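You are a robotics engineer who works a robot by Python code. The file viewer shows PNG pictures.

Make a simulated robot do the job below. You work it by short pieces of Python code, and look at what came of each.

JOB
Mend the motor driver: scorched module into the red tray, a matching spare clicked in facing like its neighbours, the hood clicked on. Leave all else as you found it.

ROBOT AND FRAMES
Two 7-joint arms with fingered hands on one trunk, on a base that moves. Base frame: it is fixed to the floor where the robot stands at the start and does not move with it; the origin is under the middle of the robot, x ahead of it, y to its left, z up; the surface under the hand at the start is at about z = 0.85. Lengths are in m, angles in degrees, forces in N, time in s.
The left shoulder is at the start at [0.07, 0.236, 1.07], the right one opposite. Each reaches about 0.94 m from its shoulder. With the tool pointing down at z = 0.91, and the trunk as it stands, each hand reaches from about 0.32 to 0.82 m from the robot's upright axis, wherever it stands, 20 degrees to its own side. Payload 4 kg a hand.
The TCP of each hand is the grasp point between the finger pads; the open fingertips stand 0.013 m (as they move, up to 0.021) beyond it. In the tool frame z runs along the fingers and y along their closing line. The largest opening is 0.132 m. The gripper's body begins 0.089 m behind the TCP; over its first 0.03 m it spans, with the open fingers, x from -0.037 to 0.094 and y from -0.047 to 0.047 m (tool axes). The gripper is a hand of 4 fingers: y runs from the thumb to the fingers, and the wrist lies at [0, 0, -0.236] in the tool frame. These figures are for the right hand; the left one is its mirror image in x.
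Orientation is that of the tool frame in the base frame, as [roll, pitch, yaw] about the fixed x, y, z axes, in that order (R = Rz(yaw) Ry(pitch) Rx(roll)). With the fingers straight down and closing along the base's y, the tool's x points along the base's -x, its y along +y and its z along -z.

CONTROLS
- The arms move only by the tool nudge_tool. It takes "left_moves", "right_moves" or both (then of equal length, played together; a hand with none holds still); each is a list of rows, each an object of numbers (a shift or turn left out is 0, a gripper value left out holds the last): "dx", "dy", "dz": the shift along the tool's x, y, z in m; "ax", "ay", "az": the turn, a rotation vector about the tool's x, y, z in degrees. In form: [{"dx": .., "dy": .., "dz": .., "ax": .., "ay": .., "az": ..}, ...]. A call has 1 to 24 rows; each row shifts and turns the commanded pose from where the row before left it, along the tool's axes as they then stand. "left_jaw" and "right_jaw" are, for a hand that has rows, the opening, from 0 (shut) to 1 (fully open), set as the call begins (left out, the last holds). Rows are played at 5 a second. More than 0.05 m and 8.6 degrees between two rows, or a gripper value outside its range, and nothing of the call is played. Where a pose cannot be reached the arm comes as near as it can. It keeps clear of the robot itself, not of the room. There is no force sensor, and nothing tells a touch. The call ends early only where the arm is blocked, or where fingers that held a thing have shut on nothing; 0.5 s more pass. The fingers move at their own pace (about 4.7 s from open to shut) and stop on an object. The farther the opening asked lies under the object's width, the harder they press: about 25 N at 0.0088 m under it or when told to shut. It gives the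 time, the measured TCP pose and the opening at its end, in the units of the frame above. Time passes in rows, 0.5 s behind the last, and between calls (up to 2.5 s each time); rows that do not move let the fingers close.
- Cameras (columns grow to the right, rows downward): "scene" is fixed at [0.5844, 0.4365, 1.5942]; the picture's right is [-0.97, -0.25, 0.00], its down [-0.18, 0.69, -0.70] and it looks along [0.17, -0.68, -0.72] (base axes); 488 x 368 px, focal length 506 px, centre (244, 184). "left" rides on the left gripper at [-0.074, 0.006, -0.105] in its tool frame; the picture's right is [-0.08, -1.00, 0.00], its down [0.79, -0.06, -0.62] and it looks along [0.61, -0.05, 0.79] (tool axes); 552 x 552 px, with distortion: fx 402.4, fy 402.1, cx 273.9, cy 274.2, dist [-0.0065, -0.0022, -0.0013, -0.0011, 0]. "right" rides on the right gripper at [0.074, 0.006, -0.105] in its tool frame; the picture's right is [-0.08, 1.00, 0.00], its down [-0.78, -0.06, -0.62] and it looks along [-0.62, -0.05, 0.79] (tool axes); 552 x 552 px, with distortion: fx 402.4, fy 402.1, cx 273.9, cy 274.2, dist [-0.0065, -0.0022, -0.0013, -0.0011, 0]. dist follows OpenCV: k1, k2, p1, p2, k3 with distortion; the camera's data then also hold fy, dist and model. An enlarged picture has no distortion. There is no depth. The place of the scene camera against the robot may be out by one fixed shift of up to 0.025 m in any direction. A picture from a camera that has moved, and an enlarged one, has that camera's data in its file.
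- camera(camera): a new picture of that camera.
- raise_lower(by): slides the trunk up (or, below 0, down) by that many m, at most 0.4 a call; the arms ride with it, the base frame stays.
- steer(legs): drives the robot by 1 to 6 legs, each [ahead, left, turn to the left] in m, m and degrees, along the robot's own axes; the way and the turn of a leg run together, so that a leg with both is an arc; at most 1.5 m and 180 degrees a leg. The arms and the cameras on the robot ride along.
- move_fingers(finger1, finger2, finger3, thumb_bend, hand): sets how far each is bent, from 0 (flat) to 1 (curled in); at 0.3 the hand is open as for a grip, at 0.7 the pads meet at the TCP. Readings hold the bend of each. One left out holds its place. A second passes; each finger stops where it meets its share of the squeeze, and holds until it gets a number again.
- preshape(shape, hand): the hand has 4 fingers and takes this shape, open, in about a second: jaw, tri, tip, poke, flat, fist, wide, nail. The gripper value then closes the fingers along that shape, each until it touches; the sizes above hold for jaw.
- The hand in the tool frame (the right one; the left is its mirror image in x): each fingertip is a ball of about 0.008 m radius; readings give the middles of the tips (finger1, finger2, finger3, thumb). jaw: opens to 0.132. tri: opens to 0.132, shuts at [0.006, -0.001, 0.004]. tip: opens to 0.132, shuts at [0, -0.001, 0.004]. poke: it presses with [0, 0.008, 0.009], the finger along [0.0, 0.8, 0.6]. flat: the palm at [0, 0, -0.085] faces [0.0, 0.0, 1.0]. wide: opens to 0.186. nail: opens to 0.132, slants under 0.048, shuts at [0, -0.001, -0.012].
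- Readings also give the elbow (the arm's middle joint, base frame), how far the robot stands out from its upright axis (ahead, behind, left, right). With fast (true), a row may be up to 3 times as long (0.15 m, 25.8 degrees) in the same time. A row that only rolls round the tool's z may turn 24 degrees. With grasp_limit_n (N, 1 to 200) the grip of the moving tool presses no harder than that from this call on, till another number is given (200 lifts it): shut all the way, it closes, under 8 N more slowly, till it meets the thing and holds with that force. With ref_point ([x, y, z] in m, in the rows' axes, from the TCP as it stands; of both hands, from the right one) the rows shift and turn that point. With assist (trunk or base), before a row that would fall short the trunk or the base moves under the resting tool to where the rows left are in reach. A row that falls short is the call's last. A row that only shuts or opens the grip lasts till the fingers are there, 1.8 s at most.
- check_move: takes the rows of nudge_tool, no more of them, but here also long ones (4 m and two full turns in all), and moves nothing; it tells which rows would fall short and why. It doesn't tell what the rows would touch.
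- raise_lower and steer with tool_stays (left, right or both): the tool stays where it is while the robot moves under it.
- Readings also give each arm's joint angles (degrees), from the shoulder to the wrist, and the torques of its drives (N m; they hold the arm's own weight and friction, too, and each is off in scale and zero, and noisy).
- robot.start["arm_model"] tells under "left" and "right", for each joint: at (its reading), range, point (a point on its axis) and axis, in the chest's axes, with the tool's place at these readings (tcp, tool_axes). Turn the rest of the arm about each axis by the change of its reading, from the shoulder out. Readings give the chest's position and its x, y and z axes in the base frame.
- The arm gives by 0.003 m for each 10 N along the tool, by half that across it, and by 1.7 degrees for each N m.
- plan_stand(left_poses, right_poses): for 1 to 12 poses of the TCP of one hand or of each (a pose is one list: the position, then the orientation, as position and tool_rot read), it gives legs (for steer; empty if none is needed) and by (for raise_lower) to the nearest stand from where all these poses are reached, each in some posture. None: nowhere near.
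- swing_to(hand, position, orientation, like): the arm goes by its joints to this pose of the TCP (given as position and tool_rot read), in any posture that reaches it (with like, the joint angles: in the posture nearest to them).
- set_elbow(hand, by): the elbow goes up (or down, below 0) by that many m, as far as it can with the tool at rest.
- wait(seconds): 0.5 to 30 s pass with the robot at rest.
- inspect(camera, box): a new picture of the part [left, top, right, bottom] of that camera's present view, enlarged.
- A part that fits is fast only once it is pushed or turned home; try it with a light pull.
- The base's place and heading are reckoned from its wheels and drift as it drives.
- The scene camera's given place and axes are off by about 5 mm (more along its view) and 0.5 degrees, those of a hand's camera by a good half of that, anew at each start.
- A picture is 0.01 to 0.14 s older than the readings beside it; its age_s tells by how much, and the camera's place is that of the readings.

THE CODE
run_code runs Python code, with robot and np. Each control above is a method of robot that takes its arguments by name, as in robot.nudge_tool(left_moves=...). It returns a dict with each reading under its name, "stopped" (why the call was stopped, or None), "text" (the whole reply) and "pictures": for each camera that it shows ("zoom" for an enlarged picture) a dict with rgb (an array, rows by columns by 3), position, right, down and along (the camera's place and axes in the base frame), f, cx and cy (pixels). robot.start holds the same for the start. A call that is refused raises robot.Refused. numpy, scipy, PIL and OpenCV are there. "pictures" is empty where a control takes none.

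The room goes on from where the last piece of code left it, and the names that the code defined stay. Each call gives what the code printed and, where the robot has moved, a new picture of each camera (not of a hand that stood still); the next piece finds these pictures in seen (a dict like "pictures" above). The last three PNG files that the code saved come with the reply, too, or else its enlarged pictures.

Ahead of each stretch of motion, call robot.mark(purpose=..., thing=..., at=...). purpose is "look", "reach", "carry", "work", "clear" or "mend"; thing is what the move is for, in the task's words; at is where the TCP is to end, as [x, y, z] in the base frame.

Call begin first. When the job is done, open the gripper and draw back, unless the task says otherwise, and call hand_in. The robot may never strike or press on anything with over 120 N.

Request:
begin()

```text
The code runs in /workdir/runs/start0.
clock: 0.0
left_position: [0.3951, 0.1105, 1.0648]
left_tool_rot: [180.0, -0.1, -180.0]
left_opening: 0.1318
left_shape: jaw
left_bend: [0.3, 0.3, 0.3, 0.3]
left_fingertips: [[-0.0232, 0.074, 0.0053], [-0.0002, 0.0738, 0.0053], [0.0225, 0.0741, 0.005], [0.0002, -0.0761, 0.0047]]
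left_joint angles: [149.4, 27.3, -105.6, 112.4, -83.7, 53.1, -99.4]
left_joint torques: [13.39, -1.84, 4.57, -4.36, 0.03, 0.18, -0.13]
left_elbow: [0.2418, 0.3673, 1.3422]
right_position: [0.6139, -0.2539, 1.0452]
right_tool_rot: [-179.9, -0.1, -180.0]
right_opening: 0.1317
right_shape: jaw
right_bend: [0.3, 0.3, 0.3, 0.3]
right_fingertips: [[0.0228, 0.074, 0.0049], [-0.0004, 0.0741, 0.0048], [-0.0229, 0.0745, 0.0055], [-0.0001, -0.0753, 0.0036]]
right_joint angles: [139.2, 12.9, -144.5, 63.2, -83.7, 58.6, 29.3]
right_joint torques: [21.85, -2.51, 5.31, -6.57, -0.24, -0.07, -0.19]
right_elbow: [0.3125, -0.2965, 1.3113]
trunk travel left (down, up): [-0.549, 0.391]
robot x, y, heading: [0.0014, 0.0, -0.1]
stands out: [0.667, 0.288, 0.438, 0.376]
chest position: [0.0036, -0.0011, 1.0695]
chest axes: [[1.0, 0.0, -0.0034], [0.0, 1.0, 0.0001], [0.0034, -0.0001, 1.0]]
at 0 s; pictures: scene, right, left
```

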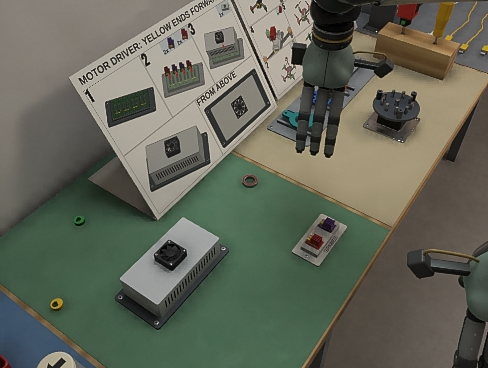

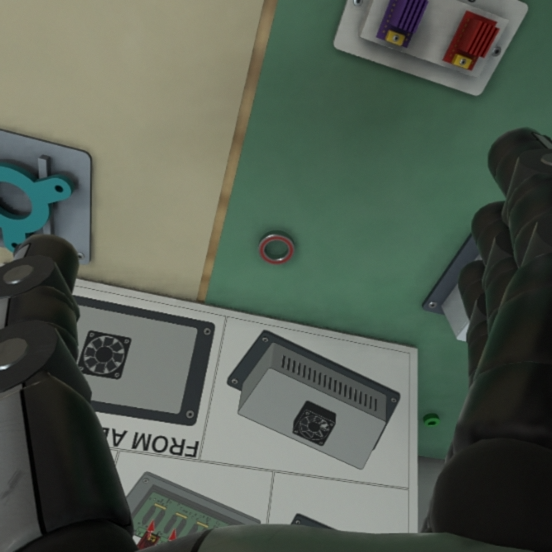

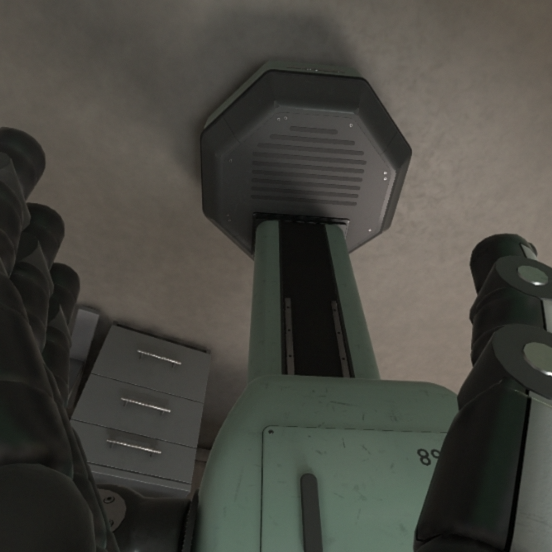

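```python
from PIL import Image
import cv2
print(robot.start.keys())
for k,v in robot.start['pictures'].items():
    print(k,{a:b for a,b in v.items() if a!='rgb'})
print(robot.start['arm_model'])
def save(p,name): Image.fromarray(p['rgb']).save(name)
r=robot.inspect(camera='scene',box=[60,0,300,220]); 
print(r['text'])
print({a:b for a,b in r['pictures']['zoom'].items() if a!='rgb'}, r['pictures']['zoom']['rgb'].shape)
save(r['pictures']['zoom'],'a.png')
r=robot.inspect(camera='scene',box=[105,205,245,340]); save(r['pictures']['zoom'],'b.png')
r=robot.inspect(camera='scene',box=[280,200,360,280]); save(r['pictures']['zoom'],'c.png')
```

```text
dict_keys(['stopped', 'text', 'clock', 'left_position', 'left_tool_rot', 'left_opening', 'left_shape', 'left_bend', 'left_fingertips', 'left_joint angles', 'left_joint torques', 'left_elbow', 'right_position', 'right_tool_rot', 'right_opening', 'right_shape', 'right_bend', 'right_fingertips', 'right_joint angles', 'right_joint torques', 'right_elbow', 'trunk travel left (down, up)', 'robot x, y, heading', 'stands out', 'chest position', 'chest axes', 'pictures', 'arm_model'])
scene {'position': array([0.5844, 0.4365, 1.5942]), 'right': array([-0.969, -0.247,  0.   ]), 'down': array([-0.177 ,  0.6943, -0.6976]), 'along': array([ 0.1723, -0.676 , -0.7165]), 'f': 505.5, 'cx': 244.0, 'cy': 184.0, 'age_s': 0.03}
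right {'position': array([ 0.5394, -0.2501,  1.15  ]), 'right': array([ 7.76e-02,  9.97e-01, -4.00e-04]), 'down': array([ 0.7853, -0.0609,  0.6161]), 'along': array([ 0.6142, -0.0482, -0.7877]), 'f': 402.4, 'cx': 273.9, 'cy': 274.2, 'fy': 402.1, 'dist': array([-0.0065, -0.0022, -0.0013, -0.0011,  0.    ]), 'model': 'radial', 'age_s': 0.024}
left {'position': array([0.4702, 0.1159, 1.17  ]), 'right': array([ 7.890e-02, -9.969e-01, -3.000e-04]), 'down': array([-0.7835, -0.0622,  0.6184]), 'along': array([-0.6164, -0.0486, -0.7859]), 'f': 402.4, 'cx': 273.9, 'cy': 274.2, 'fy': 402.1, 'dist': array([-0.0065, -0.0022, -0.0013, -0.0011,  0.    ]), 'model': 'radial', 'age_s': 0.017}
{'left': {'at': [149.44, 27.29, -105.55, 112.38, -83.67, 53.05, -99.36], 'range': [[-66.0, 170.0], [-23.0, 147.0], [-147.0, 147.0], [2.0, 144.0], [-84.0, 84.0], [-115.0, 115.0], [-172.0, 172.0]], 'point': [[0.0664, 0.1623, 0.0005], [0.0664, 0.2356, 0.0005], [0.1132, 0.2834, 0.0804], [0.2367, 0.368, 0.2745], [0.325, 0.1003, 0.2816], [0.3872, 0.1106, 0.2348], [0.3875, 0.1106, 0.1798]], 'axis': [[0.0, -1.0, 0.0001], [-0.8628, 0.0, 0.5055], [-0.4493, -0.4585, -0.7668], [0.7691, 0.2382, -0.5931], [-0.5885, -0.098, -0.8025], [-0.163, 0.9866, -0.001], [-0.0057, 0.0, 1.0]], 'slides': [False, False, False, False, False, False, False], 'tcp': [0.3885, 0.1105, -0.0016], 'tool_axes': [[-1.0, -0.0003, -0.0057], [-0.0003, 1.0, 0.0], [0.0057, 0.0, -1.0]]}, 'right': {'at': [139.18, 12.86, -144.5, 63.19, -83.73, 58.62, 29.3], 'range': [[-66.0, 170.0], [-23.0, 147.0], [-147.0, 147.0], [2.0, 144.0], [-84.0, 84.0], [-115.0, 115.0], [-172.0, 172.0]], 'point': [[0.0664, -0.1622, 0.0005], [0.0664, -0.2354, 0.0005], [0.1325, -0.2586, 0.0776], [0.3089, -0.295, 0.244], [0.5725, -0.1958, 0.2563], [0.6055, -0.2542, 0.2156], [0.6058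, -0.2542, 0.1606]], 'axis': [[0.0, -1.0, 0.0001], [0.759, 0.0, -0.6511], [0.6348, -0.2225, 0.7399], [-0.3228, 0.7937, 0.5156], [0.25, -0.4539, 0.8553], [0.8722, 0.4891, 0.0047], [0.0055, -0.0003, -1.0]], 'slides': [False, False, False, False, False, False, False], 'tcp': [0.6068, -0.2543, -0.0207], 'tool_axes': [[-1.0, 0.0003, -0.0055], [0.0003, 1.0, -0.0003], [0.0055, -0.0003, -1.0]]}}
1.67 times; it has an f, cx and cy of its own
{'position': array([0.5844, 0.4365, 1.5942]), 'right': array([-0.969, -0.247,  0.   ]), 'down': array([-0.177 ,  0.6943, -0.6976]), 'along': array([ 0.1723, -0.676 , -0.7165]), 'f': 845.6, 'cx': 351.1, 'cy': 307.8, 'age_s': 0.03} (368, 488, 3)
at 0 s; pictures: a.png, b.png, c.png
```

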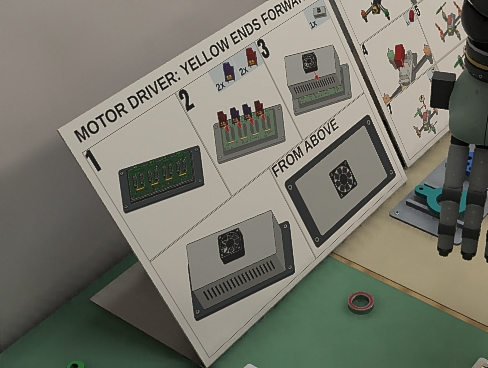

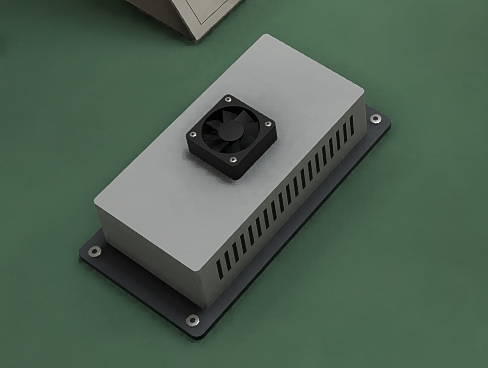

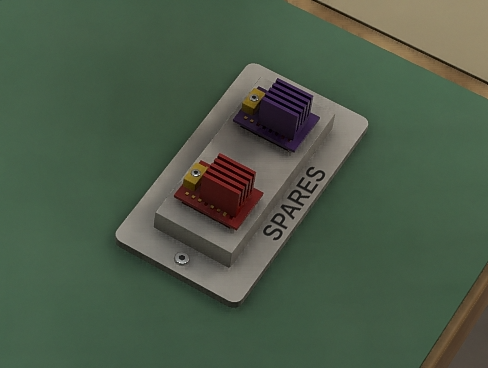

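```python
def zoom(cam,box,name=None):
    r=robot.inspect(camera=cam,box=box); p=r['pictures']['zoom']
    if name: save(p,name)
    return p
z1=zoom('scene',[135,15,215,100],'a.png')
z2=zoom('scene',[185,0,265,80],'b.png')
z3=zoom('scene',[0,280,120,368],'c.png')
```

```text
at 0 s; pictures: a.png, b.png, c.png
```

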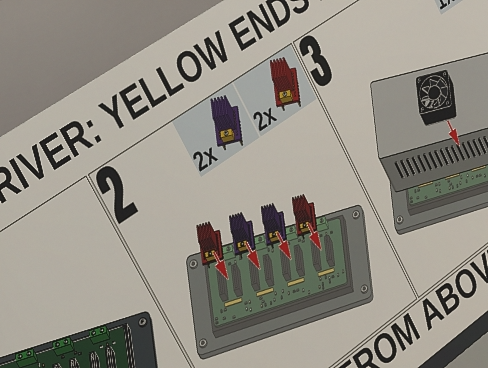

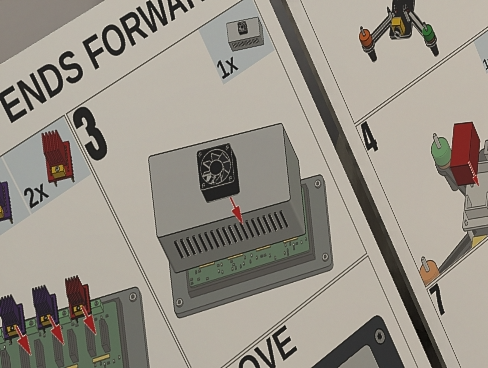

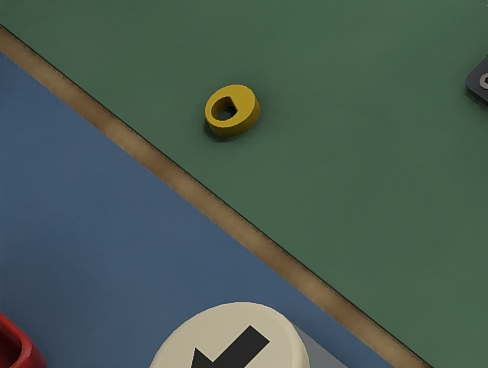

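```python
from scipy.spatial.transform import Rotation as Rot
np.set_printoptions(precision=4,suppress=True)
def ray(p,u,v):
    if 'dist' in p and p.get('dist') is not None:
        K=np.array([[p['f'],0,p['cx']],[0,p.get('fy',p['f']),p['cy']],[0,0,1]])
        x,y=cv2.undistortPoints(np.array([[[u,v]]],float),K,np.array(p['dist']))[0,0]
    else:
        x=(u-p['cx'])/p['f']; y=(v-p['cy'])/p.get('fy',p['f'])
    d=np.array(p['along'])+x*np.array(p['right'])+y*np.array(p['down'])
    return np.array(p['position']),d/np.linalg.norm(d)
def onz(p,u,v,z):
    o,d=ray(p,u,v); return o+d*(z-o[2])/d[2]
def proj(p,P):
    q=np.array(P)-p['position']; c=np.array([q@p['right'],q@p['down'],q@p['along']])
    if p.get('dist') is not None:
        K=np.array([[p['f'],0,p['cx']],[0,p.get('fy',p['f']),p['cy']],[0,0,1]])
        return cv2.projectPoints(c[None],np.zeros(3),np.zeros(3),K,np.array(p['dist']))[0][0,0]
    return np.array([p['cx']+p['f']*c[0]/c[2],p['cy']+p.get('fy',p['f'])*c[1]/c[2]])
def tri(*obs):
    A=np.zeros((3,3));b=np.zeros(3);rs=[]
    for p,u,v in obs:
        o,d=ray(p,u,v);M=np.eye(3)-np.outer(d,d);A+=M;b+=M@o;rs.append((M,o))
    X=np.linalg.solve(A,b)
    return X,[round(float(np.linalg.norm(M@(X-o))),4) for M,o in rs]
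S0=robot.start['pictures']['scene'];R0=robot.start['pictures']['right'];L0=robot.start['pictures']['left']
print('bearing',tri((S0,250,180.5),(R0,277,248)))
print('green',tri((S0,79.5,219.5),(R0,432,420)))
for n,(u,v) in dict(yellow=(57,304),tray=(0,360),arrow=(57,362),tablecorner=(392,229),edge=(305,368),edge2=(487,80),board1=(157,219),board2=(275,117),prop=(89,179),bluegreen=(0,287),bluegreen2=(103,368),back=(0,237)).items():
    print(n,onz(S0,u,v,0.85))
zh=zoom('scene',[105,205,245,340]);zs=zoom('scene',[280,200,360,280])
for n,(u,v) in dict(s1=(95,251),s2=(193,321),s3=(376,119)).items():print(n,onz(zh,u,v,0.855))
for n,(u,v) in dict(a=(93,201),b=(197,272),c=(366,91),d=(266,33),fan=(232,129)).items():print(n,onz(zh,u,v,0.90))
zr=zoom('right',[330,0,530,110],'a.png')
zr2=zoom('right',[400,220,510,360],'b.png')
print(zr)
```

```text
bearing (array([ 0.7463, -0.2657,  0.8571]), [0.0067, 0.0067])
green (array([ 1.0345, -0.0829,  0.8577]), [0.0071, 0.0071])
yellow [0.9967 0.0823 0.85  ]
tray [1.0331 0.1921 0.85  ]
arrow [0.9467 0.1734 0.85  ]
tablecorner [ 0.4629 -0.2197  0.85  ]
edge [0.5775 0.089  0.85  ]
edge2 [ 0.2505 -0.7813  0.85  ]
board1 [ 0.9024 -0.1331  0.85  ]
board2 [ 0.747  -0.4975  0.85  ]
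prop [ 1.0785 -0.2002  0.85  ]
bluegreen [1.1079 0.0765 0.85  ]
bluegreen2 [0.8744 0.1647 0.85  ]
back [ 1.1701 -0.0196  0.85  ]
s1 [0.8977 0.0465 0.855 ]
s2 [0.822  0.0762 0.855 ]
s3 [ 0.7579 -0.093   0.855 ]
a [0.8938 0.039  0.9   ]
b [0.8165 0.0686 0.9   ]
c [ 0.7596 -0.0805  0.9   ]
d [ 0.8372 -0.1107  0.9   ]
fan [ 0.8319 -0.0313  0.9   ]
{'position': array([ 0.5394, -0.2501,  1.15  ]), 'right': array([ 0.0776,  0.997 , -0.0004]), 'down': array([ 0.7853, -0.0609,  0.6161]), 'along': array([ 0.6142, -0.0482, -0.7877]), 'f': 1099.1, 'cx': -153.7, 'cy': 777.8, 'age_s': 0.024, 'rgb': array([[[ 67,  96,  75],
        [ 66,  96,  76],
        [ 67,  96,  77],
        ...,
        [ 58,  85,  68],
        [ 58,  85,  68],
        [ 56,  83,  66]],

       [[ 70,  98,  79],
        [ 69,  98,  78],
        [ 68,  97,  78],
        ...,
        [ 59,  85,  68],
        [ 59,  85,  69],
        [ 59,  85,  68]],

       [[ 68,  97,  77],
        [ 70,  99,  79],
        [ 68,  98,  78],
        ...,
        [ 60,  87,  70],
        [ 59,  86,  69],
        [ 59,  85,  69]],

       ...,

       [[ 72, 105,  84],
        [ 73, 106,  85],
        [ 73, 106,  85],
        ...,
        [ 40,  42,  37],
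        [ 41,  41,  38],
        [ 40,  39,  36]],

       [[ 72, 105,  84],
        [ 74, 107,  86],
        [ 74, 107,  86],
        ...,
        [ 40,  42,  38],
        [ 40,  41,  37],
        [ 39,  40,  36]],

       [[ 73, 107,  87],
        [ 73, 107,  86],
        [ 73, 106,  86],
        ...,
        [ 40,  42,  38],
        [ 37,  40,  36],
        [ 40,  42,  38]]], shape=(552, 552, 3), dtype=uint8)}
at 0 s; pictures: a.png, b.png
```

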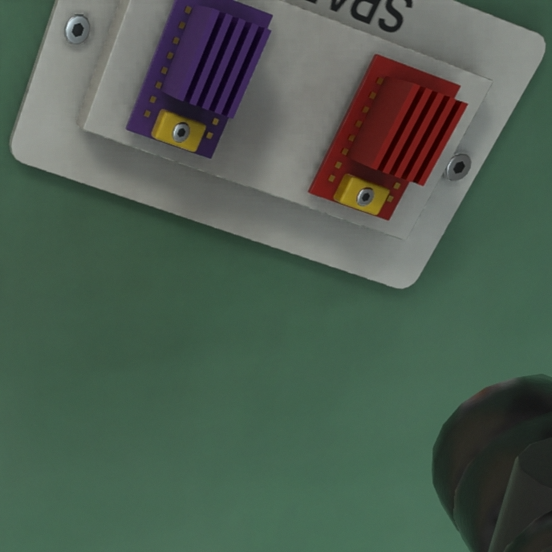

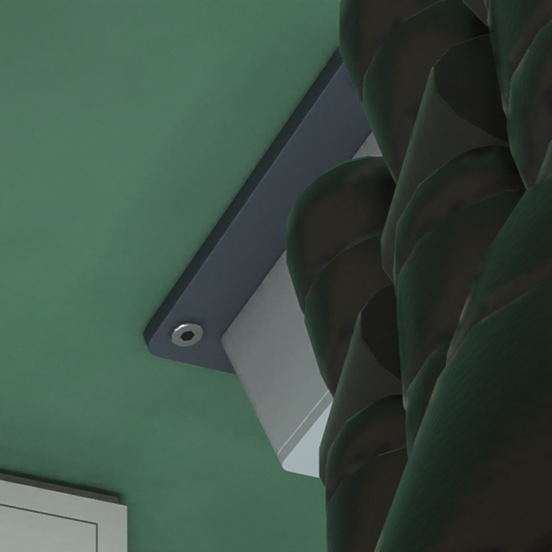

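```python
def up(p,name,s=2,crop=None):
    im=p['rgb']
    if crop: im=im[crop[1]:crop[3],crop[0]:crop[2]]
    Image.fromarray(cv2.resize(im,None,fx=s,fy=s,interpolation=cv2.INTER_CUBIC)).save(name)
def bright(p,name,s=2,g=0.6,crop=None):
    im=(255*(p['rgb']/255.)**g).astype(np.uint8)
    up({'rgb':im},name,s,crop)
zs2=zoom('scene',[290,212,350,257]);bright(zs2,'a.png')
zr3=zoom('right',[425,0,520,95]);bright(zr3,'b.png')
zi=zoom('scene',[100,80,165,130]);bright(zi,'c.png')
print(zs2['f'],zr3['f'])
```

```text
4111.7 2301.0
at 0 s; pictures: a.png, b.png, c.png
```

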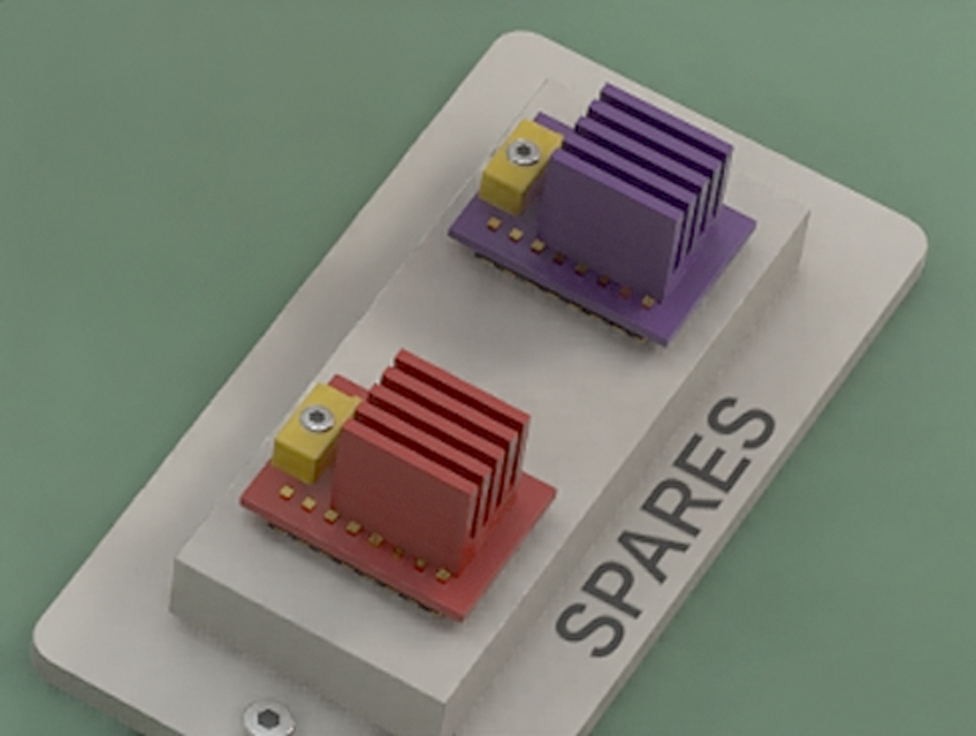

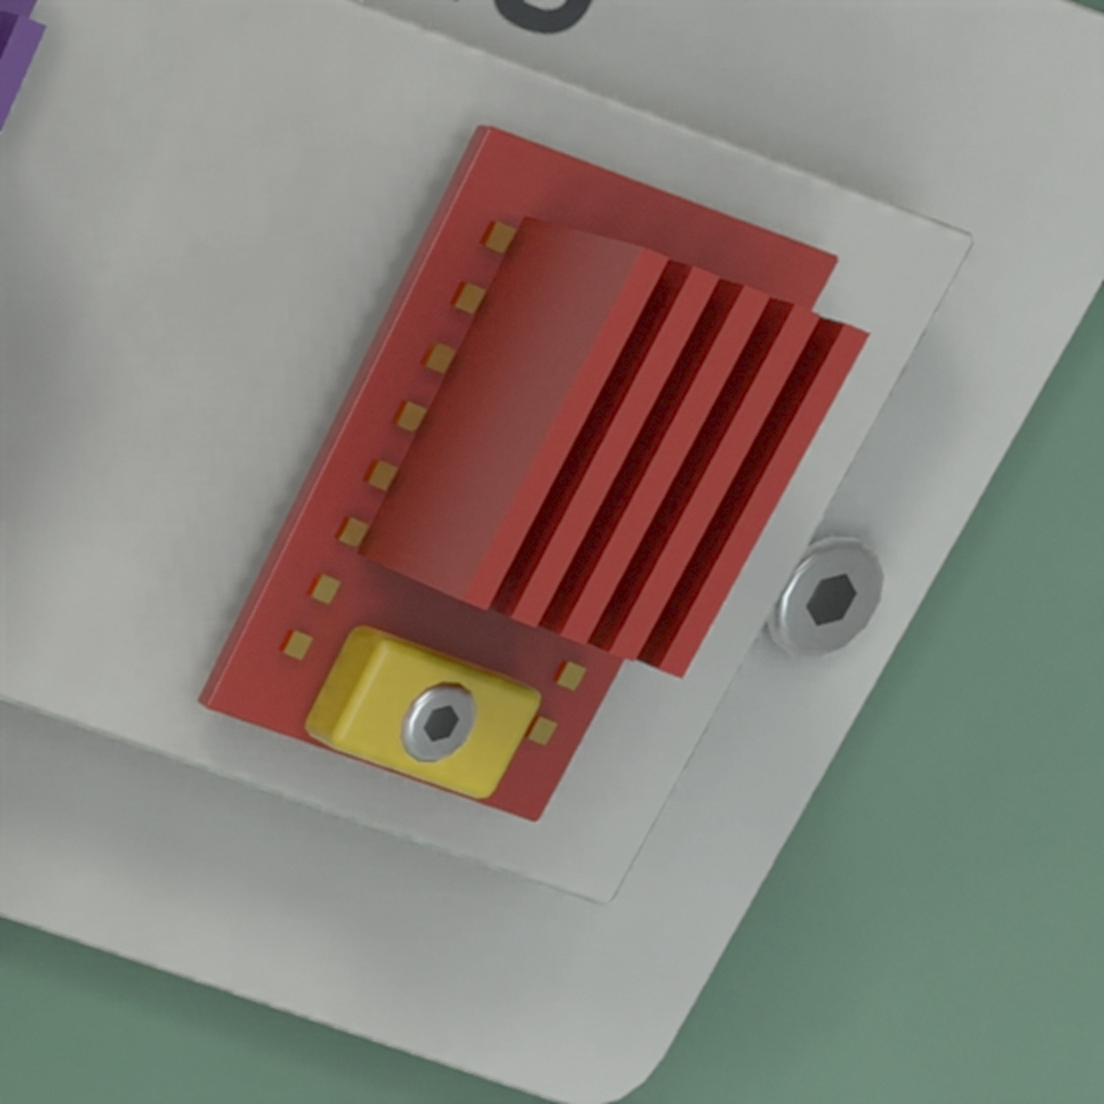

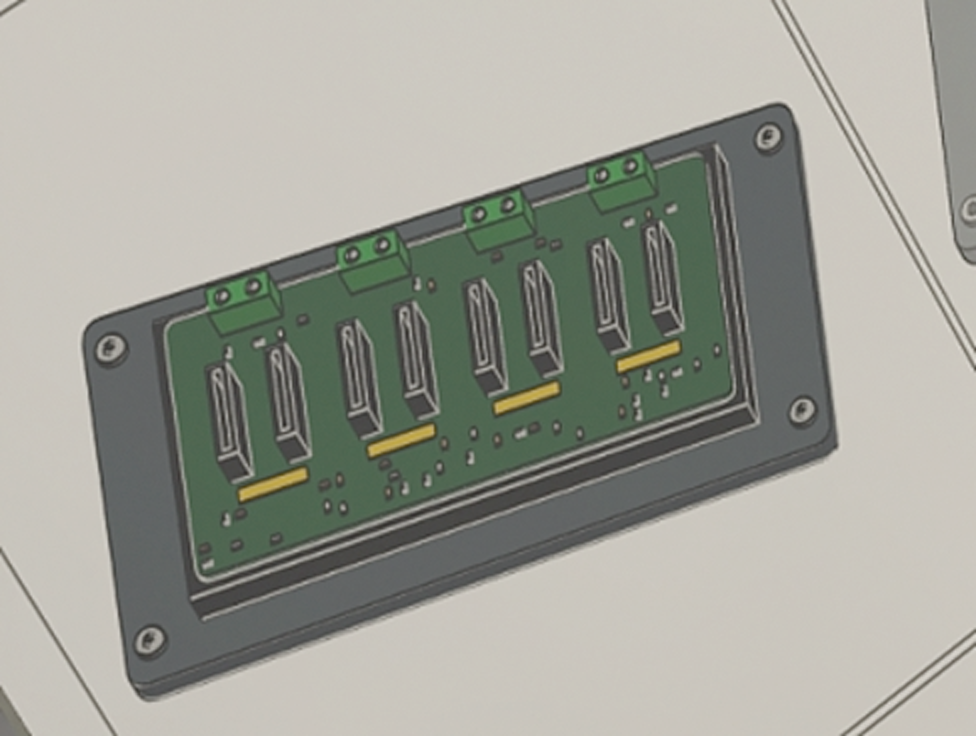

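```python
from scipy.optimize import least_squares
def adj(p,sh,rv=(0,0,0)):
    q=dict(p);Rm=Rot.from_rotvec(rv).as_matrix()
    q['position']=np.array(p['position'])+sh
    for k in('right','down','along'):q[k]=Rm@np.array(p[k])
    return q
cor={'bearing':((S0,250,180.5),(R0,277,248)),'green':((S0,79.5,219.5),(R0,432,420)),
's3':((zh,376,119),(zr2,187,335)),'spscrew':((zs2,134,360),(zr3,415.5,299.5)),
'redpot':((zs2,158,208.5),(zr3,220.5,361.5)),'purpot':((zs2,261.5,76),(zr,181,131)),
'hs1':((zs2,200.5,174.5),(zr3,232.5,300)),'hs2':((zs2,265.5,208),(zr3,320,123)),'hs3':((zs2,235,248),(zr3,434.5,166.5)),'hs4':((zs2,170,214),(zr3,341,339)),
'pcb1':((zs2,167,187),(zr3,103,353)),'pcb2':((zs2,278,245),(zr3,245,63)),'pcb3':((zs2,230,306),(zr3,419,128)),'pcb4':((zs2,120,248),(zr3,269,410.5))}
def res(x):
    r=[]
    for n,(a,b) in cor.items():
        X,e=tri((adj(a[0],x[:3],x[3:]),a[1],a[2]),b)
        o1,d1=ray(adj(a[0],x[:3],x[3:]),a[1],a[2]);o2,d2=ray(*b)
        c=np.cross(d1,d2);r.append((o1-o2)@c/np.linalg.norm(c)/0.0005)
        if n=='spscrew': r.append((X[2]-0.8545)/0.003)
    return np.r_[r,x[:3]/0.015,x[3:]/0.008]
sol=least_squares(res,np.zeros(6));xs=sol.x;print(xs,sol.fun)
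P={}
for n,(a,b) in cor.items():
    P[n],e=tri((adj(a[0],xs[:3],xs[3:]),a[1],a[2]),b);print(n,P[n],e)
for a,b in[('hs1','hs2'),('hs2','hs3'),('pcb1','pcb2'),('pcb2','pcb3'),('redpot','purpot')]:
    d=P[b]-P[a];print(a,b,np.linalg.norm(d),np.degrees(np.arctan2(d[1],d[0])))
SA=lambda p:adj(p,xs[:3],xs[3:])
for n,(u,v) in dict(s1=(95,251),s2=(193,321),s3=(376,119)).items():print(n,onz(SA(zh),u,v,P['s3'][2]))
for z in (0.9,0.91):
  for n,(u,v) in dict(a=(92,201),b=(197,273),c=(367,91),d=(266,32),fan=(232,129)).items():print(n,onz(SA(zh),u,v,z))
print(tri((SA(zh),365,92),(zr2,283,468)))
print('base', [onz(L0,u,v,0.05) for u,v in[(265,62),(352,68),(412,150),(201,135)]])
```

```text
[ 0.0176 -0.3532 -0.2115  0.0073  0.0781 -0.0684] [  8.8811  18.5603 -51.4936   2.5973  53.6102   3.0323  -0.6507   2.8289
   1.4758   2.6564   3.9259   1.9596  -0.3829   1.8467   3.5188   1.1733
 -23.5496 -14.1013   0.915    9.7658  -8.5453]
bearing [ 0.6297 -0.2569  1.0208] [0.0022, 0.0022]
green [ 0.77   -0.1734  1.015 ] [0.0046, 0.0046]
s3 [ 0.6501 -0.1853  1.0184] [0.0129, 0.0129]
spscrew [ 0.5664 -0.1857  1.0153] [0.0006, 0.0006]
redpot [ 0.5666 -0.1992  1.0251] [0.0008, 0.0008]
purpot [ 0.558  -0.219   1.0274] [0.0002, 0.0002]
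hs1 [ 0.563  -0.2012  1.0299] [0.0007, 0.0007]
hs2 [ 0.5559 -0.1986  1.0297] [0.0004, 0.0004]
hs3 [ 0.5584 -0.1928  1.029 ] [0.0007, 0.0007]
hs4 [ 0.5654 -0.1955  1.0292] [0.001, 0.001]
pcb1 [ 0.5659 -0.2042  1.023 ] [0.0005, 0.0005]
pcb2 [ 0.5537 -0.1995  1.0227] [0.0001, 0.0001]
pcb3 [ 0.5576 -0.1906  1.0219] [0.0005, 0.0005]
pcb4 [ 0.5698 -0.1951  1.0221] [0.0009, 0.0009]
hs1 hs2 0.007528841878352464 160.21110643182365
hs2 hs3 0.0063040299769284 66.72616138269092
pcb1 pcb2 0.01310430407929681 159.35789753733005
pcb2 pcb3 0.00983768988434058 66.50466992412153
redpot purpot 0.021751413967811696 -113.55030153470045
s1 [ 0.7105 -0.1091  1.0184]
s2 [ 0.6762 -0.0939  1.0184]
s3 [ 0.6401 -0.1745  1.0184]
a [ 0.7546 -0.1927  0.9   ]
b [ 0.7047 -0.1712  0.9   ]
c [ 0.6594 -0.2718  0.9   ]
d [ 0.7102 -0.2931  0.9   ]
fan [ 0.7103 -0.2391  0.9   ]
a [ 0.7515 -0.187   0.91  ]
b [ 0.7026 -0.1659  0.91  ]
c [ 0.6582 -0.2644  0.91  ]
d [ 0.708  -0.2853  0.91  ]
fan [ 0.7081 -0.2324  0.91  ]
(array([ 0.6527, -0.1815,  1.0365]), [0.012, 0.012])
base [array([0.2641, 0.1219, 0.05  ]), array([ 0.2681, -0.098 ,  0.05  ]), array([ 0.0723, -0.3108,  0.05  ]), array([0.0673, 0.2876, 0.05  ])]
at 0 s; pictures: none, as the robot has not moved
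```

```python
del cor['s3']
cor['hoodd']=((zh,266,33),(zr2,283,468))
def res(x):
    r=[]
    for n,(a,b) in cor.items():
        pa=adj(a[0],x[:3],x[3:])
        X,e=tri((pa,a[1],a[2]),b)
        o1,d1=ray(pa,a[1],a[2]);o2,d2=ray(*b)
        c=np.cross(d1,d2);r.append((o1-o2)@c/np.linalg.norm(c)/0.001/np.linalg.norm(X-o1))
        if n=='spscrew': r.append((X[2]-0.8545)/0.003)
    return np.r_[r,x[:3]/0.015,x[3:]/0.008]
sol=least_squares(res,np.zeros(6));xs=sol.x;print(xs,sol.fun)
P={}
for n,(a,b) in cor.items():
    P[n],e=tri((adj(a[0],xs[:3],xs[3:]),a[1],a[2]),b);print(n,P[n],e)
for a,b in[('hs1','hs2'),('hs2','hs3'),('pcb1','pcb2'),('pcb2','pcb3'),('redpot','purpot')]:
    d=P[b]-P[a];print(a,b,np.linalg.norm(d),np.degrees(np.arctan2(d[1],d[0])))
for n,(u,v) in dict(s1=(95,251),s2=(193,321),s3=(376,119)).items():print(n,onz(SA(zh),u,v,0.856))
print('s4',onz(zr2,187,335,0.856))
for n,(u,v) in dict(a=(92,201),b=(197,273),c=(367,91),d=(266,32),fan=(232,129)).items():print(n,onz(SA(zh),u,v,P['hoodd'][2]))
print('hood bottom b',onz(SA(zh),205,309,0.855), 'c',onz(SA(zh),365,136,0.855),'a',onz(SA(zh),104,241,0.855))
```

```text
[-0.0084  0.0001 -0.006   0.0011  0.0059  0.0017] [ 0.0487  0.3755 -0.2055 -0.1287  0.0321 -0.1041  0.0034  0.0066  0.1269
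  0.1287 -0.0603 -0.1997  0.3858 -0.0699 -0.3567 -0.5575  0.0091 -0.4022
  0.1416  0.7434  0.2162]
bearing [ 0.739  -0.263   0.8569] [0.0, 0.0]
green [ 1.0245 -0.0818  0.8567] [0.0002, 0.0002]
spscrew [ 0.5972 -0.1084  0.8541] [0.0001, 0.0001]
redpot [ 0.5982 -0.1366  0.8723] [0.0, 0.0]
purpot [ 0.5817 -0.1799  0.8726] [0.0, 0.0]
hs1 [ 0.5905 -0.1405  0.8819] [0.0, 0.0]
hs2 [ 0.5754 -0.1351  0.8817] [0.0, 0.0]
hs3 [ 0.5801 -0.1227  0.8815] [0.0001, 0.0001]
hs4 [ 0.5951 -0.1283  0.8816] [0.0001, 0.0001]
pcb1 [ 0.5975 -0.1475  0.8668] [0.0, 0.0]
pcb2 [ 0.5713 -0.1377  0.8667] [0.0001, 0.0001]
pcb3 [ 0.5788 -0.1183  0.8669] [0.0002, 0.0002]
pcb4 [ 0.6048 -0.1279  0.8669] [0.0, 0.0]
hoodd [ 0.8236 -0.1047  0.8979] [0.0002, 0.0002]
hs1 hs2 0.01603951312406336 160.32192372965565
hs2 hs3 0.013256229317431686 69.026668978571
pcb1 pcb2 0.02795055127927877 159.50850456752673
pcb2 pcb3 0.02072592968426855 68.84407737903594
redpot purpot 0.046322343017292544 -110.89561598509994
s1 [0.8817 0.0529 0.856 ]
s2 [0.8071 0.0818 0.856 ]
s3 [ 0.7441 -0.0856  0.856 ]
s4 [ 0.8197 -0.1145  0.856 ]
a [0.8798 0.0441 0.8979]
b [0.8026 0.0736 0.8979]
c [ 0.746  -0.0753  0.8979]
d [ 0.8237 -0.1054  0.8979]
fan [ 0.8181 -0.0259  0.8979]
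hood bottom b [0.8034 0.0723 0.855 ] c [ 0.7474 -0.0713  0.855 ] a [0.8797 0.0445 0.855 ]
at 0 s; pictures: none, as the robot has not moved
```

```python
z=zoom('scene',[270,40,400,170]);bright(z,'a.png',g=0.5)
bright(R0,'b.png',g=0.45)
z=zoom('scene',[0,340,90,368]);bright(z,'c.png')
print({a:b for a,b in z.items() if a!='rgb'})
zk=z
```

```text
{'position': array([0.5844, 0.4365, 1.5942]), 'right': array([-0.969, -0.247,  0.   ]), 'down': array([-0.177 ,  0.6943, -0.6976]), 'along': array([ 0.1723, -0.676 , -0.7165]), 'f': 2741.1, 'cx': 1323.0, 'cy': -629.7, 'age_s': 0.03}
at 0 s; pictures: a.png, b.png, c.png
```

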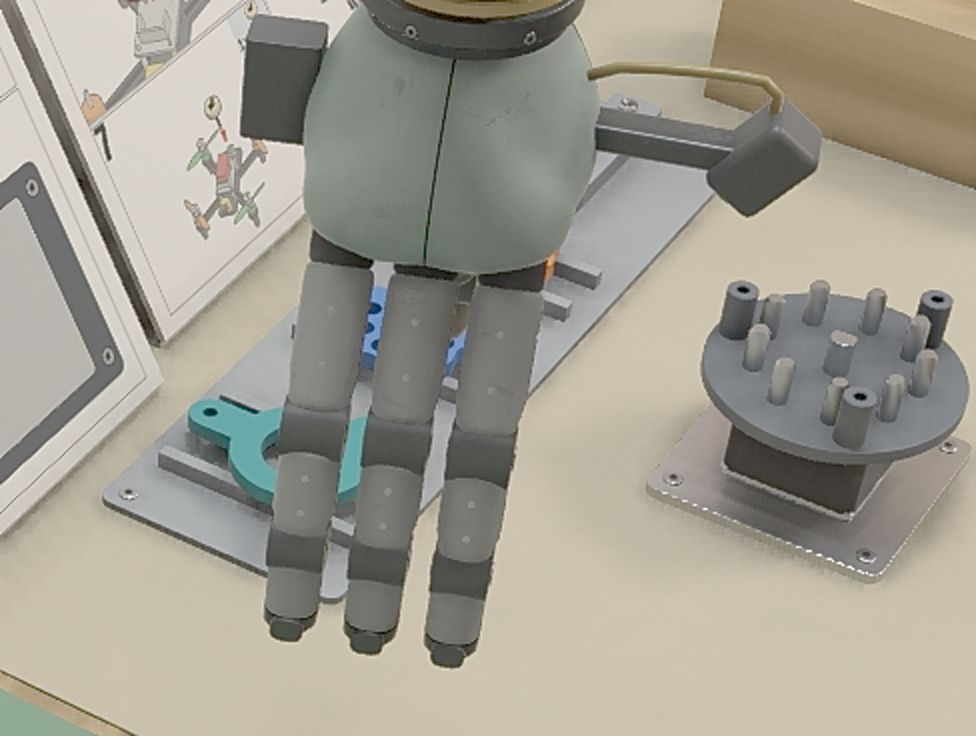

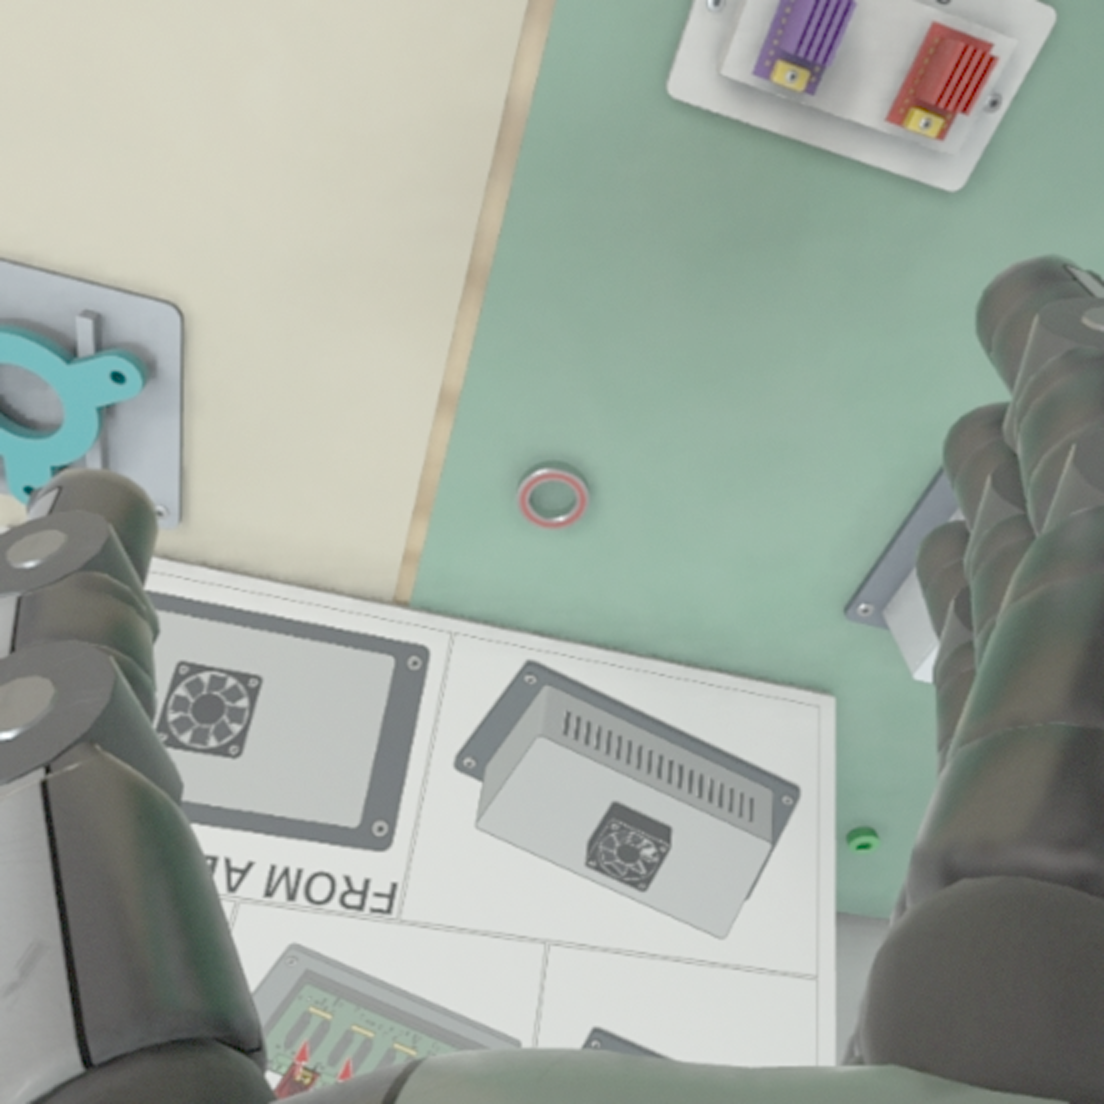

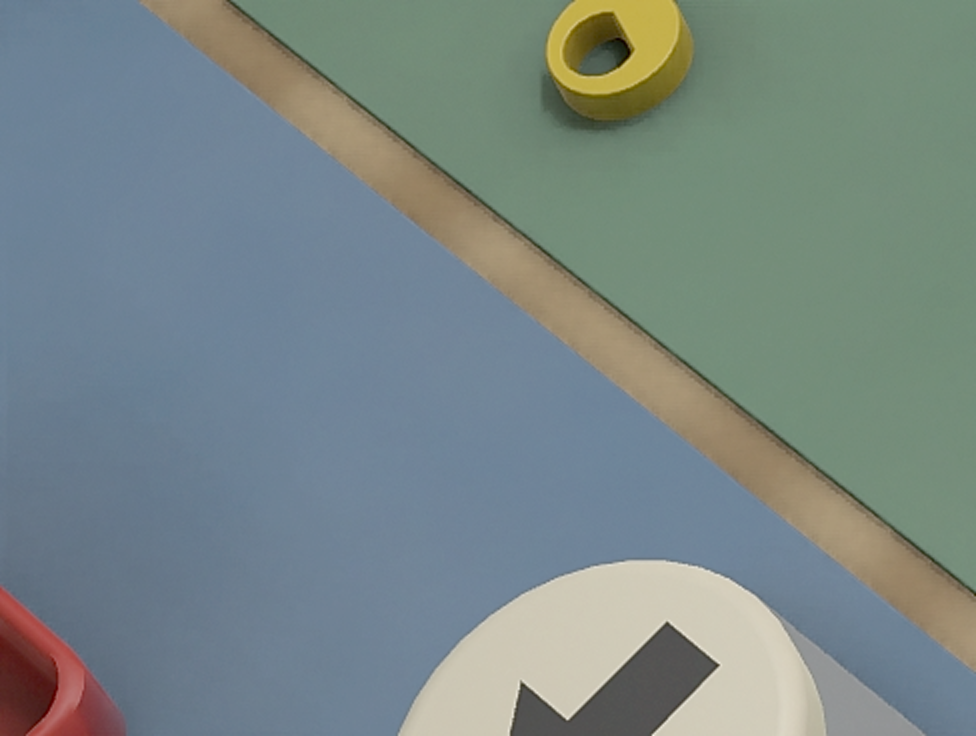

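```python
AM=robot.start['arm_model']
def fk(side,q):
    m=AM[side];T=np.eye(4);pts=[]
    for i in range(7):
        a=np.array(m['axis'][i]);a=a/np.linalg.norm(a);p=np.array(m['point'][i])
        pts.append(T[:3,:3]@p+T[:3,3])
        R=Rot.from_rotvec(a*np.radians(q[i]-m['at'][i])).as_matrix()
        E=np.eye(4);E[:3,:3]=R;E[:3,3]=p-R@p;T=T@E
    return T[:3,:3]@np.array(m['tcp'])+T[:3,3],T[:3,:3]@np.array(m['tool_axes']).T,pts
def ik(side,p,R,q0,margin=0):
    rg=np.array(AM[side]['range'],float);lo=rg[:,0]+margin;hi=rg[:,1]-margin
    q0=np.clip(q0,lo+.01,hi-.01)
    def f(q):
        a,B,_=fk(side,q);return np.r_[(a-p)*1000,np.degrees(Rot.from_matrix(B@R.T).as_rotvec())*3,(q-q0)*0.005]
    s=least_squares(f,q0,bounds=(lo,hi),max_nfev=60);return s.x,np.linalg.norm(s.fun[:6])
TH=np.radians(-20.8);N=np.array([np.cos(TH),np.sin(TH),0]);T_=np.array([-np.sin(TH),np.cos(TH),0]);Z=np.array([0,0,1.])
nt=lambda P:np.array([np.dot(P,N),np.dot(P,T_),P[2]])
W=lambda n,t,z:n*N+t*T_+z*Z
def Rdown(yh):
    y=np.array([np.cos(np.radians(yh)),np.sin(np.radians(yh)),0]);z=-Z;return np.c_[np.cross(y,z),y,z]
rpy=lambda R:Rot.from_matrix(R).as_euler('xyz',degrees=True)
for z in(0.87,0.89):print('tray corner',nt(onz(SA(zk),35,340,z)))
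for z in(0.88,0.92,0.96):print('knob',nt(onz(SA(zk),305,368,z)))
print('edge',nt(onz(SA(S0),392,229,.85)),nt(onz(SA(S0),307,368,.85)),'board',nt(onz(SA(S0),157,219,.85)), 'bearing',nt(P['bearing']))
tg={'hood':(W(.766,.274,.885),159.2),'hoodup':(W(.766,.274,.98),159.2),'down':(W(.62,.27,.88),159.2),'tray':(W(.91,.6,.89),159.2),'trayup':(W(.91,.6,.98),159.2),'spare':(W(.594,.038,.884),-20.8),'spareup':(W(.594,.085,.96),-20.8)}
for (n0,t0,hd,dz) in[(.17,.45,0,0),(.17,.45,0,.15),(.17,.42,10,0),(.17,.5,0,0.0),(.17,.5,0,0.15)]:
    b=W(n0,t0,1.0695+dz);Rb=Rot.from_euler('z',hd,degrees=True).as_matrix();print('stand',n0,t0,hd,dz,b)
    for k,(p,yh) in tg.items():
        q,e=ik('right',Rb.T@(p-b),Rb.T@Rdown(yh),np.array(AM['right']['at']))
        print('  ',k,q.round(0),round(e,1),'elbow',(Rb@fk('right',q)[2][3]+b).round(2))
print(robot.plan_stand(right_poses=[list(map(float,np.r_[p,rpy(Rdown(y))])) for p,y in tg.values()])['text'])
```

```text
tray corner [0.8545 0.5436 0.87  ]
tray corner [0.8413 0.5455 0.89  ]
knob [0.7831 0.508  0.88  ]
knob [0.7605 0.514  0.92  ]
knob [0.738  0.5199 0.96  ]
edge [ 0.4986 -0.0391  0.85  ] [0.493  0.2859 0.85  ] board [0.8736 0.198  0.85  ] bearing [0.7842 0.0165 0.8569]
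stand 0.17 0.45 0 0 [0.3187 0.3603 1.0695]
   hood [ 145.   48. -147.  105.  -71.   29.  -25.] 0.0 elbow [ 0.55 -0.12  1.26]
   hoodup [ 153.   42. -147.   99.  -79.   40.  -32.] 0.0 elbow [ 0.53 -0.1   1.3 ]
   down [ 160.   61. -146.  137.  -76.   26.   -6.] 0.0 elbow [ 0.47 -0.17  1.23]
   tray [ 110.   -7. -147.   30.  -66.   59.  -26.] 20.0 elbow [0.72 0.18 1.16]
   trayup [ 119.   -6. -147.   33.  -68.   62.  -27.] 31.6 elbow [0.7  0.18 1.21]
   spare [ 152.   50. -147.  144.  -84.   21.  172.] 177.6 elbow [ 0.52 -0.13  1.27]
   spareup [ 170.   44. -147.  144.  -84.   35.  172.] 142.3 elbow [ 0.46 -0.11  1.32]
stand 0.17 0.45 0 0.15 [0.3187 0.3603 1.2195]
   hood [ 125.   51. -147.  105.  -58.   14.  -22.] 0.0 elbow [ 0.59 -0.13  1.33]
   hoodup [ 138.   50. -147.  107.  -66.   23.  -23.] 0.0 elbow [ 0.56 -0.13  1.38]
   down [ 131.   63. -147.  135.  -65.   -0.   -7.] 0.0 elbow [ 0.53 -0.18  1.31]
   tray [  94.   -8. -147.   24.  -58.   52.  -22.] 13.8 elbow [0.73 0.19 1.22]
   trayup [ 104.   -7. -147.   28.  -63.   56.  -25.] 15.4 elbow [0.72 0.19 1.28]
   spare [ 129.   88. -147.  108.  -84.   -1.  130.] 87.8 elbow [ 0.43 -0.22  1.22]
   spareup [ 136.   73. -147.  122.  -84.    8.  153.] 113.1 elbow [ 0.49 -0.2   1.29]
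stand 0.17 0.42 10 0 [0.3081 0.3323 1.0695]
   hood [ 152.   63. -147.  111.  -83.   23.  -23.] 0.0 elbow [ 0.57 -0.17  1.21]
   hoodup [ 161.   55. -147.  109.  -84.   31.  -22.] 31.4 elbow [ 0.55 -0.14  1.26]
   down [ 165.   67. -147.  143.  -84.   26.    5.] 16.2 elbow [ 0.53 -0.18  1.21]
   tray [ 110.    1. -147.   30.  -74.   57.  -31.] 10.0 elbow [0.74 0.18 1.17]
   trayup [ 119.    2. -147.   33.  -78.   59.  -33.] 23.0 elbow [0.73 0.17 1.22]
   spare [ 149.   48. -147.  144.  -84.   31.  172.] 218.9 elbow [ 0.61 -0.1   1.27]
   spareup [ 170.   40. -147.  144.  -84.   46.  172.] 182.3 elbow [ 0.52 -0.08  1.34]
stand 0.17 0.5 0 0.0 [0.3365 0.407  1.0695]
   hood [ 147.   56. -147.  104.  -78.   26.  -33.] 0.0 elbow [ 0.54 -0.11  1.23]
   hoodup [ 156.   50. -147.   99.  -84.   35.  -38.] 7.7 elbow [ 0.52 -0.08  1.27]
   down [ 161.   66. -147.  136.  -84.   24.  -12.] 16.5 elbow [ 0.48 -0.14  1.21]
   tray [ 111.   -3. -147.   31.  -72.   59.  -34.] 10.3 elbow [0.74 0.21 1.17]
   trayup [ 119.   -3. -147.   34.  -75.   61.  -36.] 23.0 elbow [0.72 0.2  1.22]
   spare [ 133.   79. -147.   83.  -84.   19.  110.] 208.1 elbow [ 0.48 -0.17  1.11]
   spareup [ 169.   41. -147.  144.  -84.   36.  172.] 186.9 elbow [ 0.48 -0.04  1.33]
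stand 0.17 0.5 0 0.15 [0.3365 0.407  1.2195]
   hood [ 127.   59. -147.  104.  -63.   12.  -30.] 0.0 elbow [ 0.57 -0.12  1.32]
   hoodup [ 140.   58. -147.  106.  -73.   20.  -31.] 0.0 elbow [ 0.55 -0.11  1.36]
   down [ 135.   77. -147.  134.  -75.   -2.  -18.] 0.0 elbow [ 0.49 -0.16  1.27]
   tray [  95.   -4. -147.   25.  -62.   53.  -28.] 2.8 elbow [0.75 0.21 1.22]
   trayup [ 104.   -4. -147.   29.  -68.   57.  -32.] 5.2 elbow [0.74 0.21 1.28]
   spare [ 85. 114. -91. 117. -84.  -1. 113.] 0.0 elbow [ 0.29 -0.16  1.23]
   spareup [ 131.   80. -147.  105.  -84.    9.  132.] 140.9 elbow [ 0.48 -0.17  1.25]
legs: [[0.45, 0.525, 0.0]]
by: 0.0
at 0 s; pictures: scene
```

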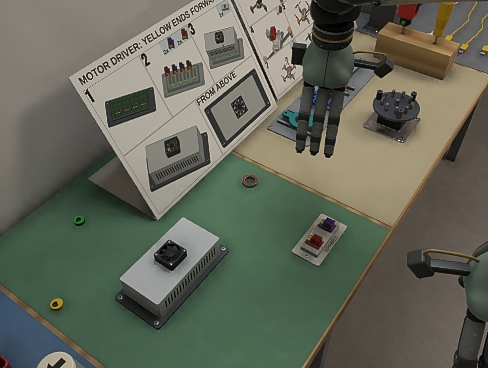

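```python
import time
_M={s:(np.array([np.array(a)/np.linalg.norm(a) for a in AM[s]['axis']]),np.array(AM[s]['point']),np.array(AM[s]['at']),np.array(AM[s]['tcp']),np.array(AM[s]['tool_axes']).T,np.array(AM[s]['range'],float)) for s in AM}
def skew(a):return np.array([[0,-a[2],a[1]],[a[2],0,-a[0]],[-a[1],a[0],0]])
_K={s:[(skew(a),skew(a)@skew(a)) for a in _M[s][0]] for s in AM}
def fkj(side,q):
    A,Pp,at,tcp,TA,_=_M[side];R=np.eye(3);t=np.zeros(3);ax=np.zeros((7,3));pt=np.zeros((7,3));th=np.radians(np.array(q)-at)
    for i in range(7):
        ax[i]=R@A[i];pt[i]=R@Pp[i]+t
        K,K2=_K[side][i];E=np.eye(3)+np.sin(th[i])*K+(1-np.cos(th[i]))*K2
        R=R@E;t=pt[i]-R@Pp[i]
    p=R@tcp+t
    return p,R@TA,np.r_[np.cross(ax,p-pt).T,ax.T],pt
def ik2(side,p,R,q0,margin=1,it=60):
    rg=_M[side][5];lo=rg[:,0]+margin;hi=rg[:,1]-margin;q=np.clip(q0,lo,hi).astype(float);w=np.array([1,1,1,.2,.2,.2])
    for k in range(it):
        a,B,J,_=fkj(side,q);e=np.r_[p-a,cv2.Rodrigues(R@B.T)[0][:,0]]*w
        if np.linalg.norm(e)<1e-4:break
        J=J*w[:,None]
        for _ in range(3):
            dq=J.T@np.linalg.solve(J@J.T+1e-4*np.eye(6),e)
            bad=((q<=lo+1e-6)&(dq<0))|((q>=hi-1e-6)&(dq>0))
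            if not bad.any():break
            J[:,bad]=0
        dq=np.degrees(dq);dq*=min(1,25/max(1e-9,abs(dq).max()));q=np.clip(q+dq,lo,hi)
    return q,np.linalg.norm(e)*1000
t0=time.time()
seeds=[_M['right'][2],np.array([85,80,-100,100,-70,0,40.]),np.array([60,40,-90,60,-70,0,0.])]
for dz in(0,.15,.3):
    print('dz',dz,'  y=',' '.join('%5.2f'%y for y in np.arange(.2,-.61,-.1)))
    for x in np.arange(.8,.19,-.1):
        row=[]
        for y in np.arange(.2,-.61,-.1):
            best=-1
            for mg in(1,5,10,15):
                ok=any(ik2('right',np.array([x,y,.92-1.0695-dz]),Rdown(90),s,mg,30)[1]<.5 for s in seeds)
                if ok:best=mg
                else:break
            row.append(best)
        print('   x=%.2f '%x,' '.join('%5d'%b for b in row))
print(time.time()-t0)
```

```text
dz 0   y=  0.20  0.10  0.00 -0.10 -0.20 -0.30 -0.40 -0.50 -0.60
   x=0.80     -1    -1    -1    -1    -1    -1    -1    -1    -1
   x=0.70     -1    -1    -1    -1    -1    -1    -1    -1    -1
   x=0.60     -1     1    15    15    10    10     5     1    -1
   x=0.50     -1    10    15    15    15    10     1    -1    -1
   x=0.40      1    15    15    15    10     5    -1    -1    15
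   x=0.30      1    15    10     1    -1    -1     5    15    15
   x=0.20      1    15     1    -1    -1    -1    -1     5     5
dz 0.15   y=  0.20  0.10  0.00 -0.10 -0.20 -0.30 -0.40 -0.50 -0.60
   x=0.80     -1    -1    -1    -1    -1    -1    -1    -1    -1
   x=0.70     -1    -1    -1    10    10    10     1    -1    -1
   x=0.60     -1     1    15    15    15    15    15    10     5
   x=0.50     -1    15    15    15    15    15    10     5     5
   x=0.40      1    15    15    15    10    10     5    -1     5
   x=0.30     -1    10    10    -1    -1    -1     1    15    15
   x=0.20     -1     5     1    -1    -1    -1    -1     5    15
dz 0.3   y=  0.20  0.10  0.00 -0.10 -0.20 -0.30 -0.40 -0.50 -0.60
   x=0.80     -1    -1    -1    -1    -1    -1    -1    -1    -1
   x=0.70     -1    -1    -1    -1    10     5    -1    -1    -1
   x=0.60     -1    -1    15    15    15    15    15    15     1
   x=0.50     -1    10    15    15    15    15    15    15    15
   x=0.40     -1    15    15    15    15    15    15    15    15
   x=0.30     -1    10    15    10     5    10    15    15    15
   x=0.20     -1     5    10     1    -1    -1     5    15    15
2.404050588607788
at 0 s; pictures: none, as the robot has not moved
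```

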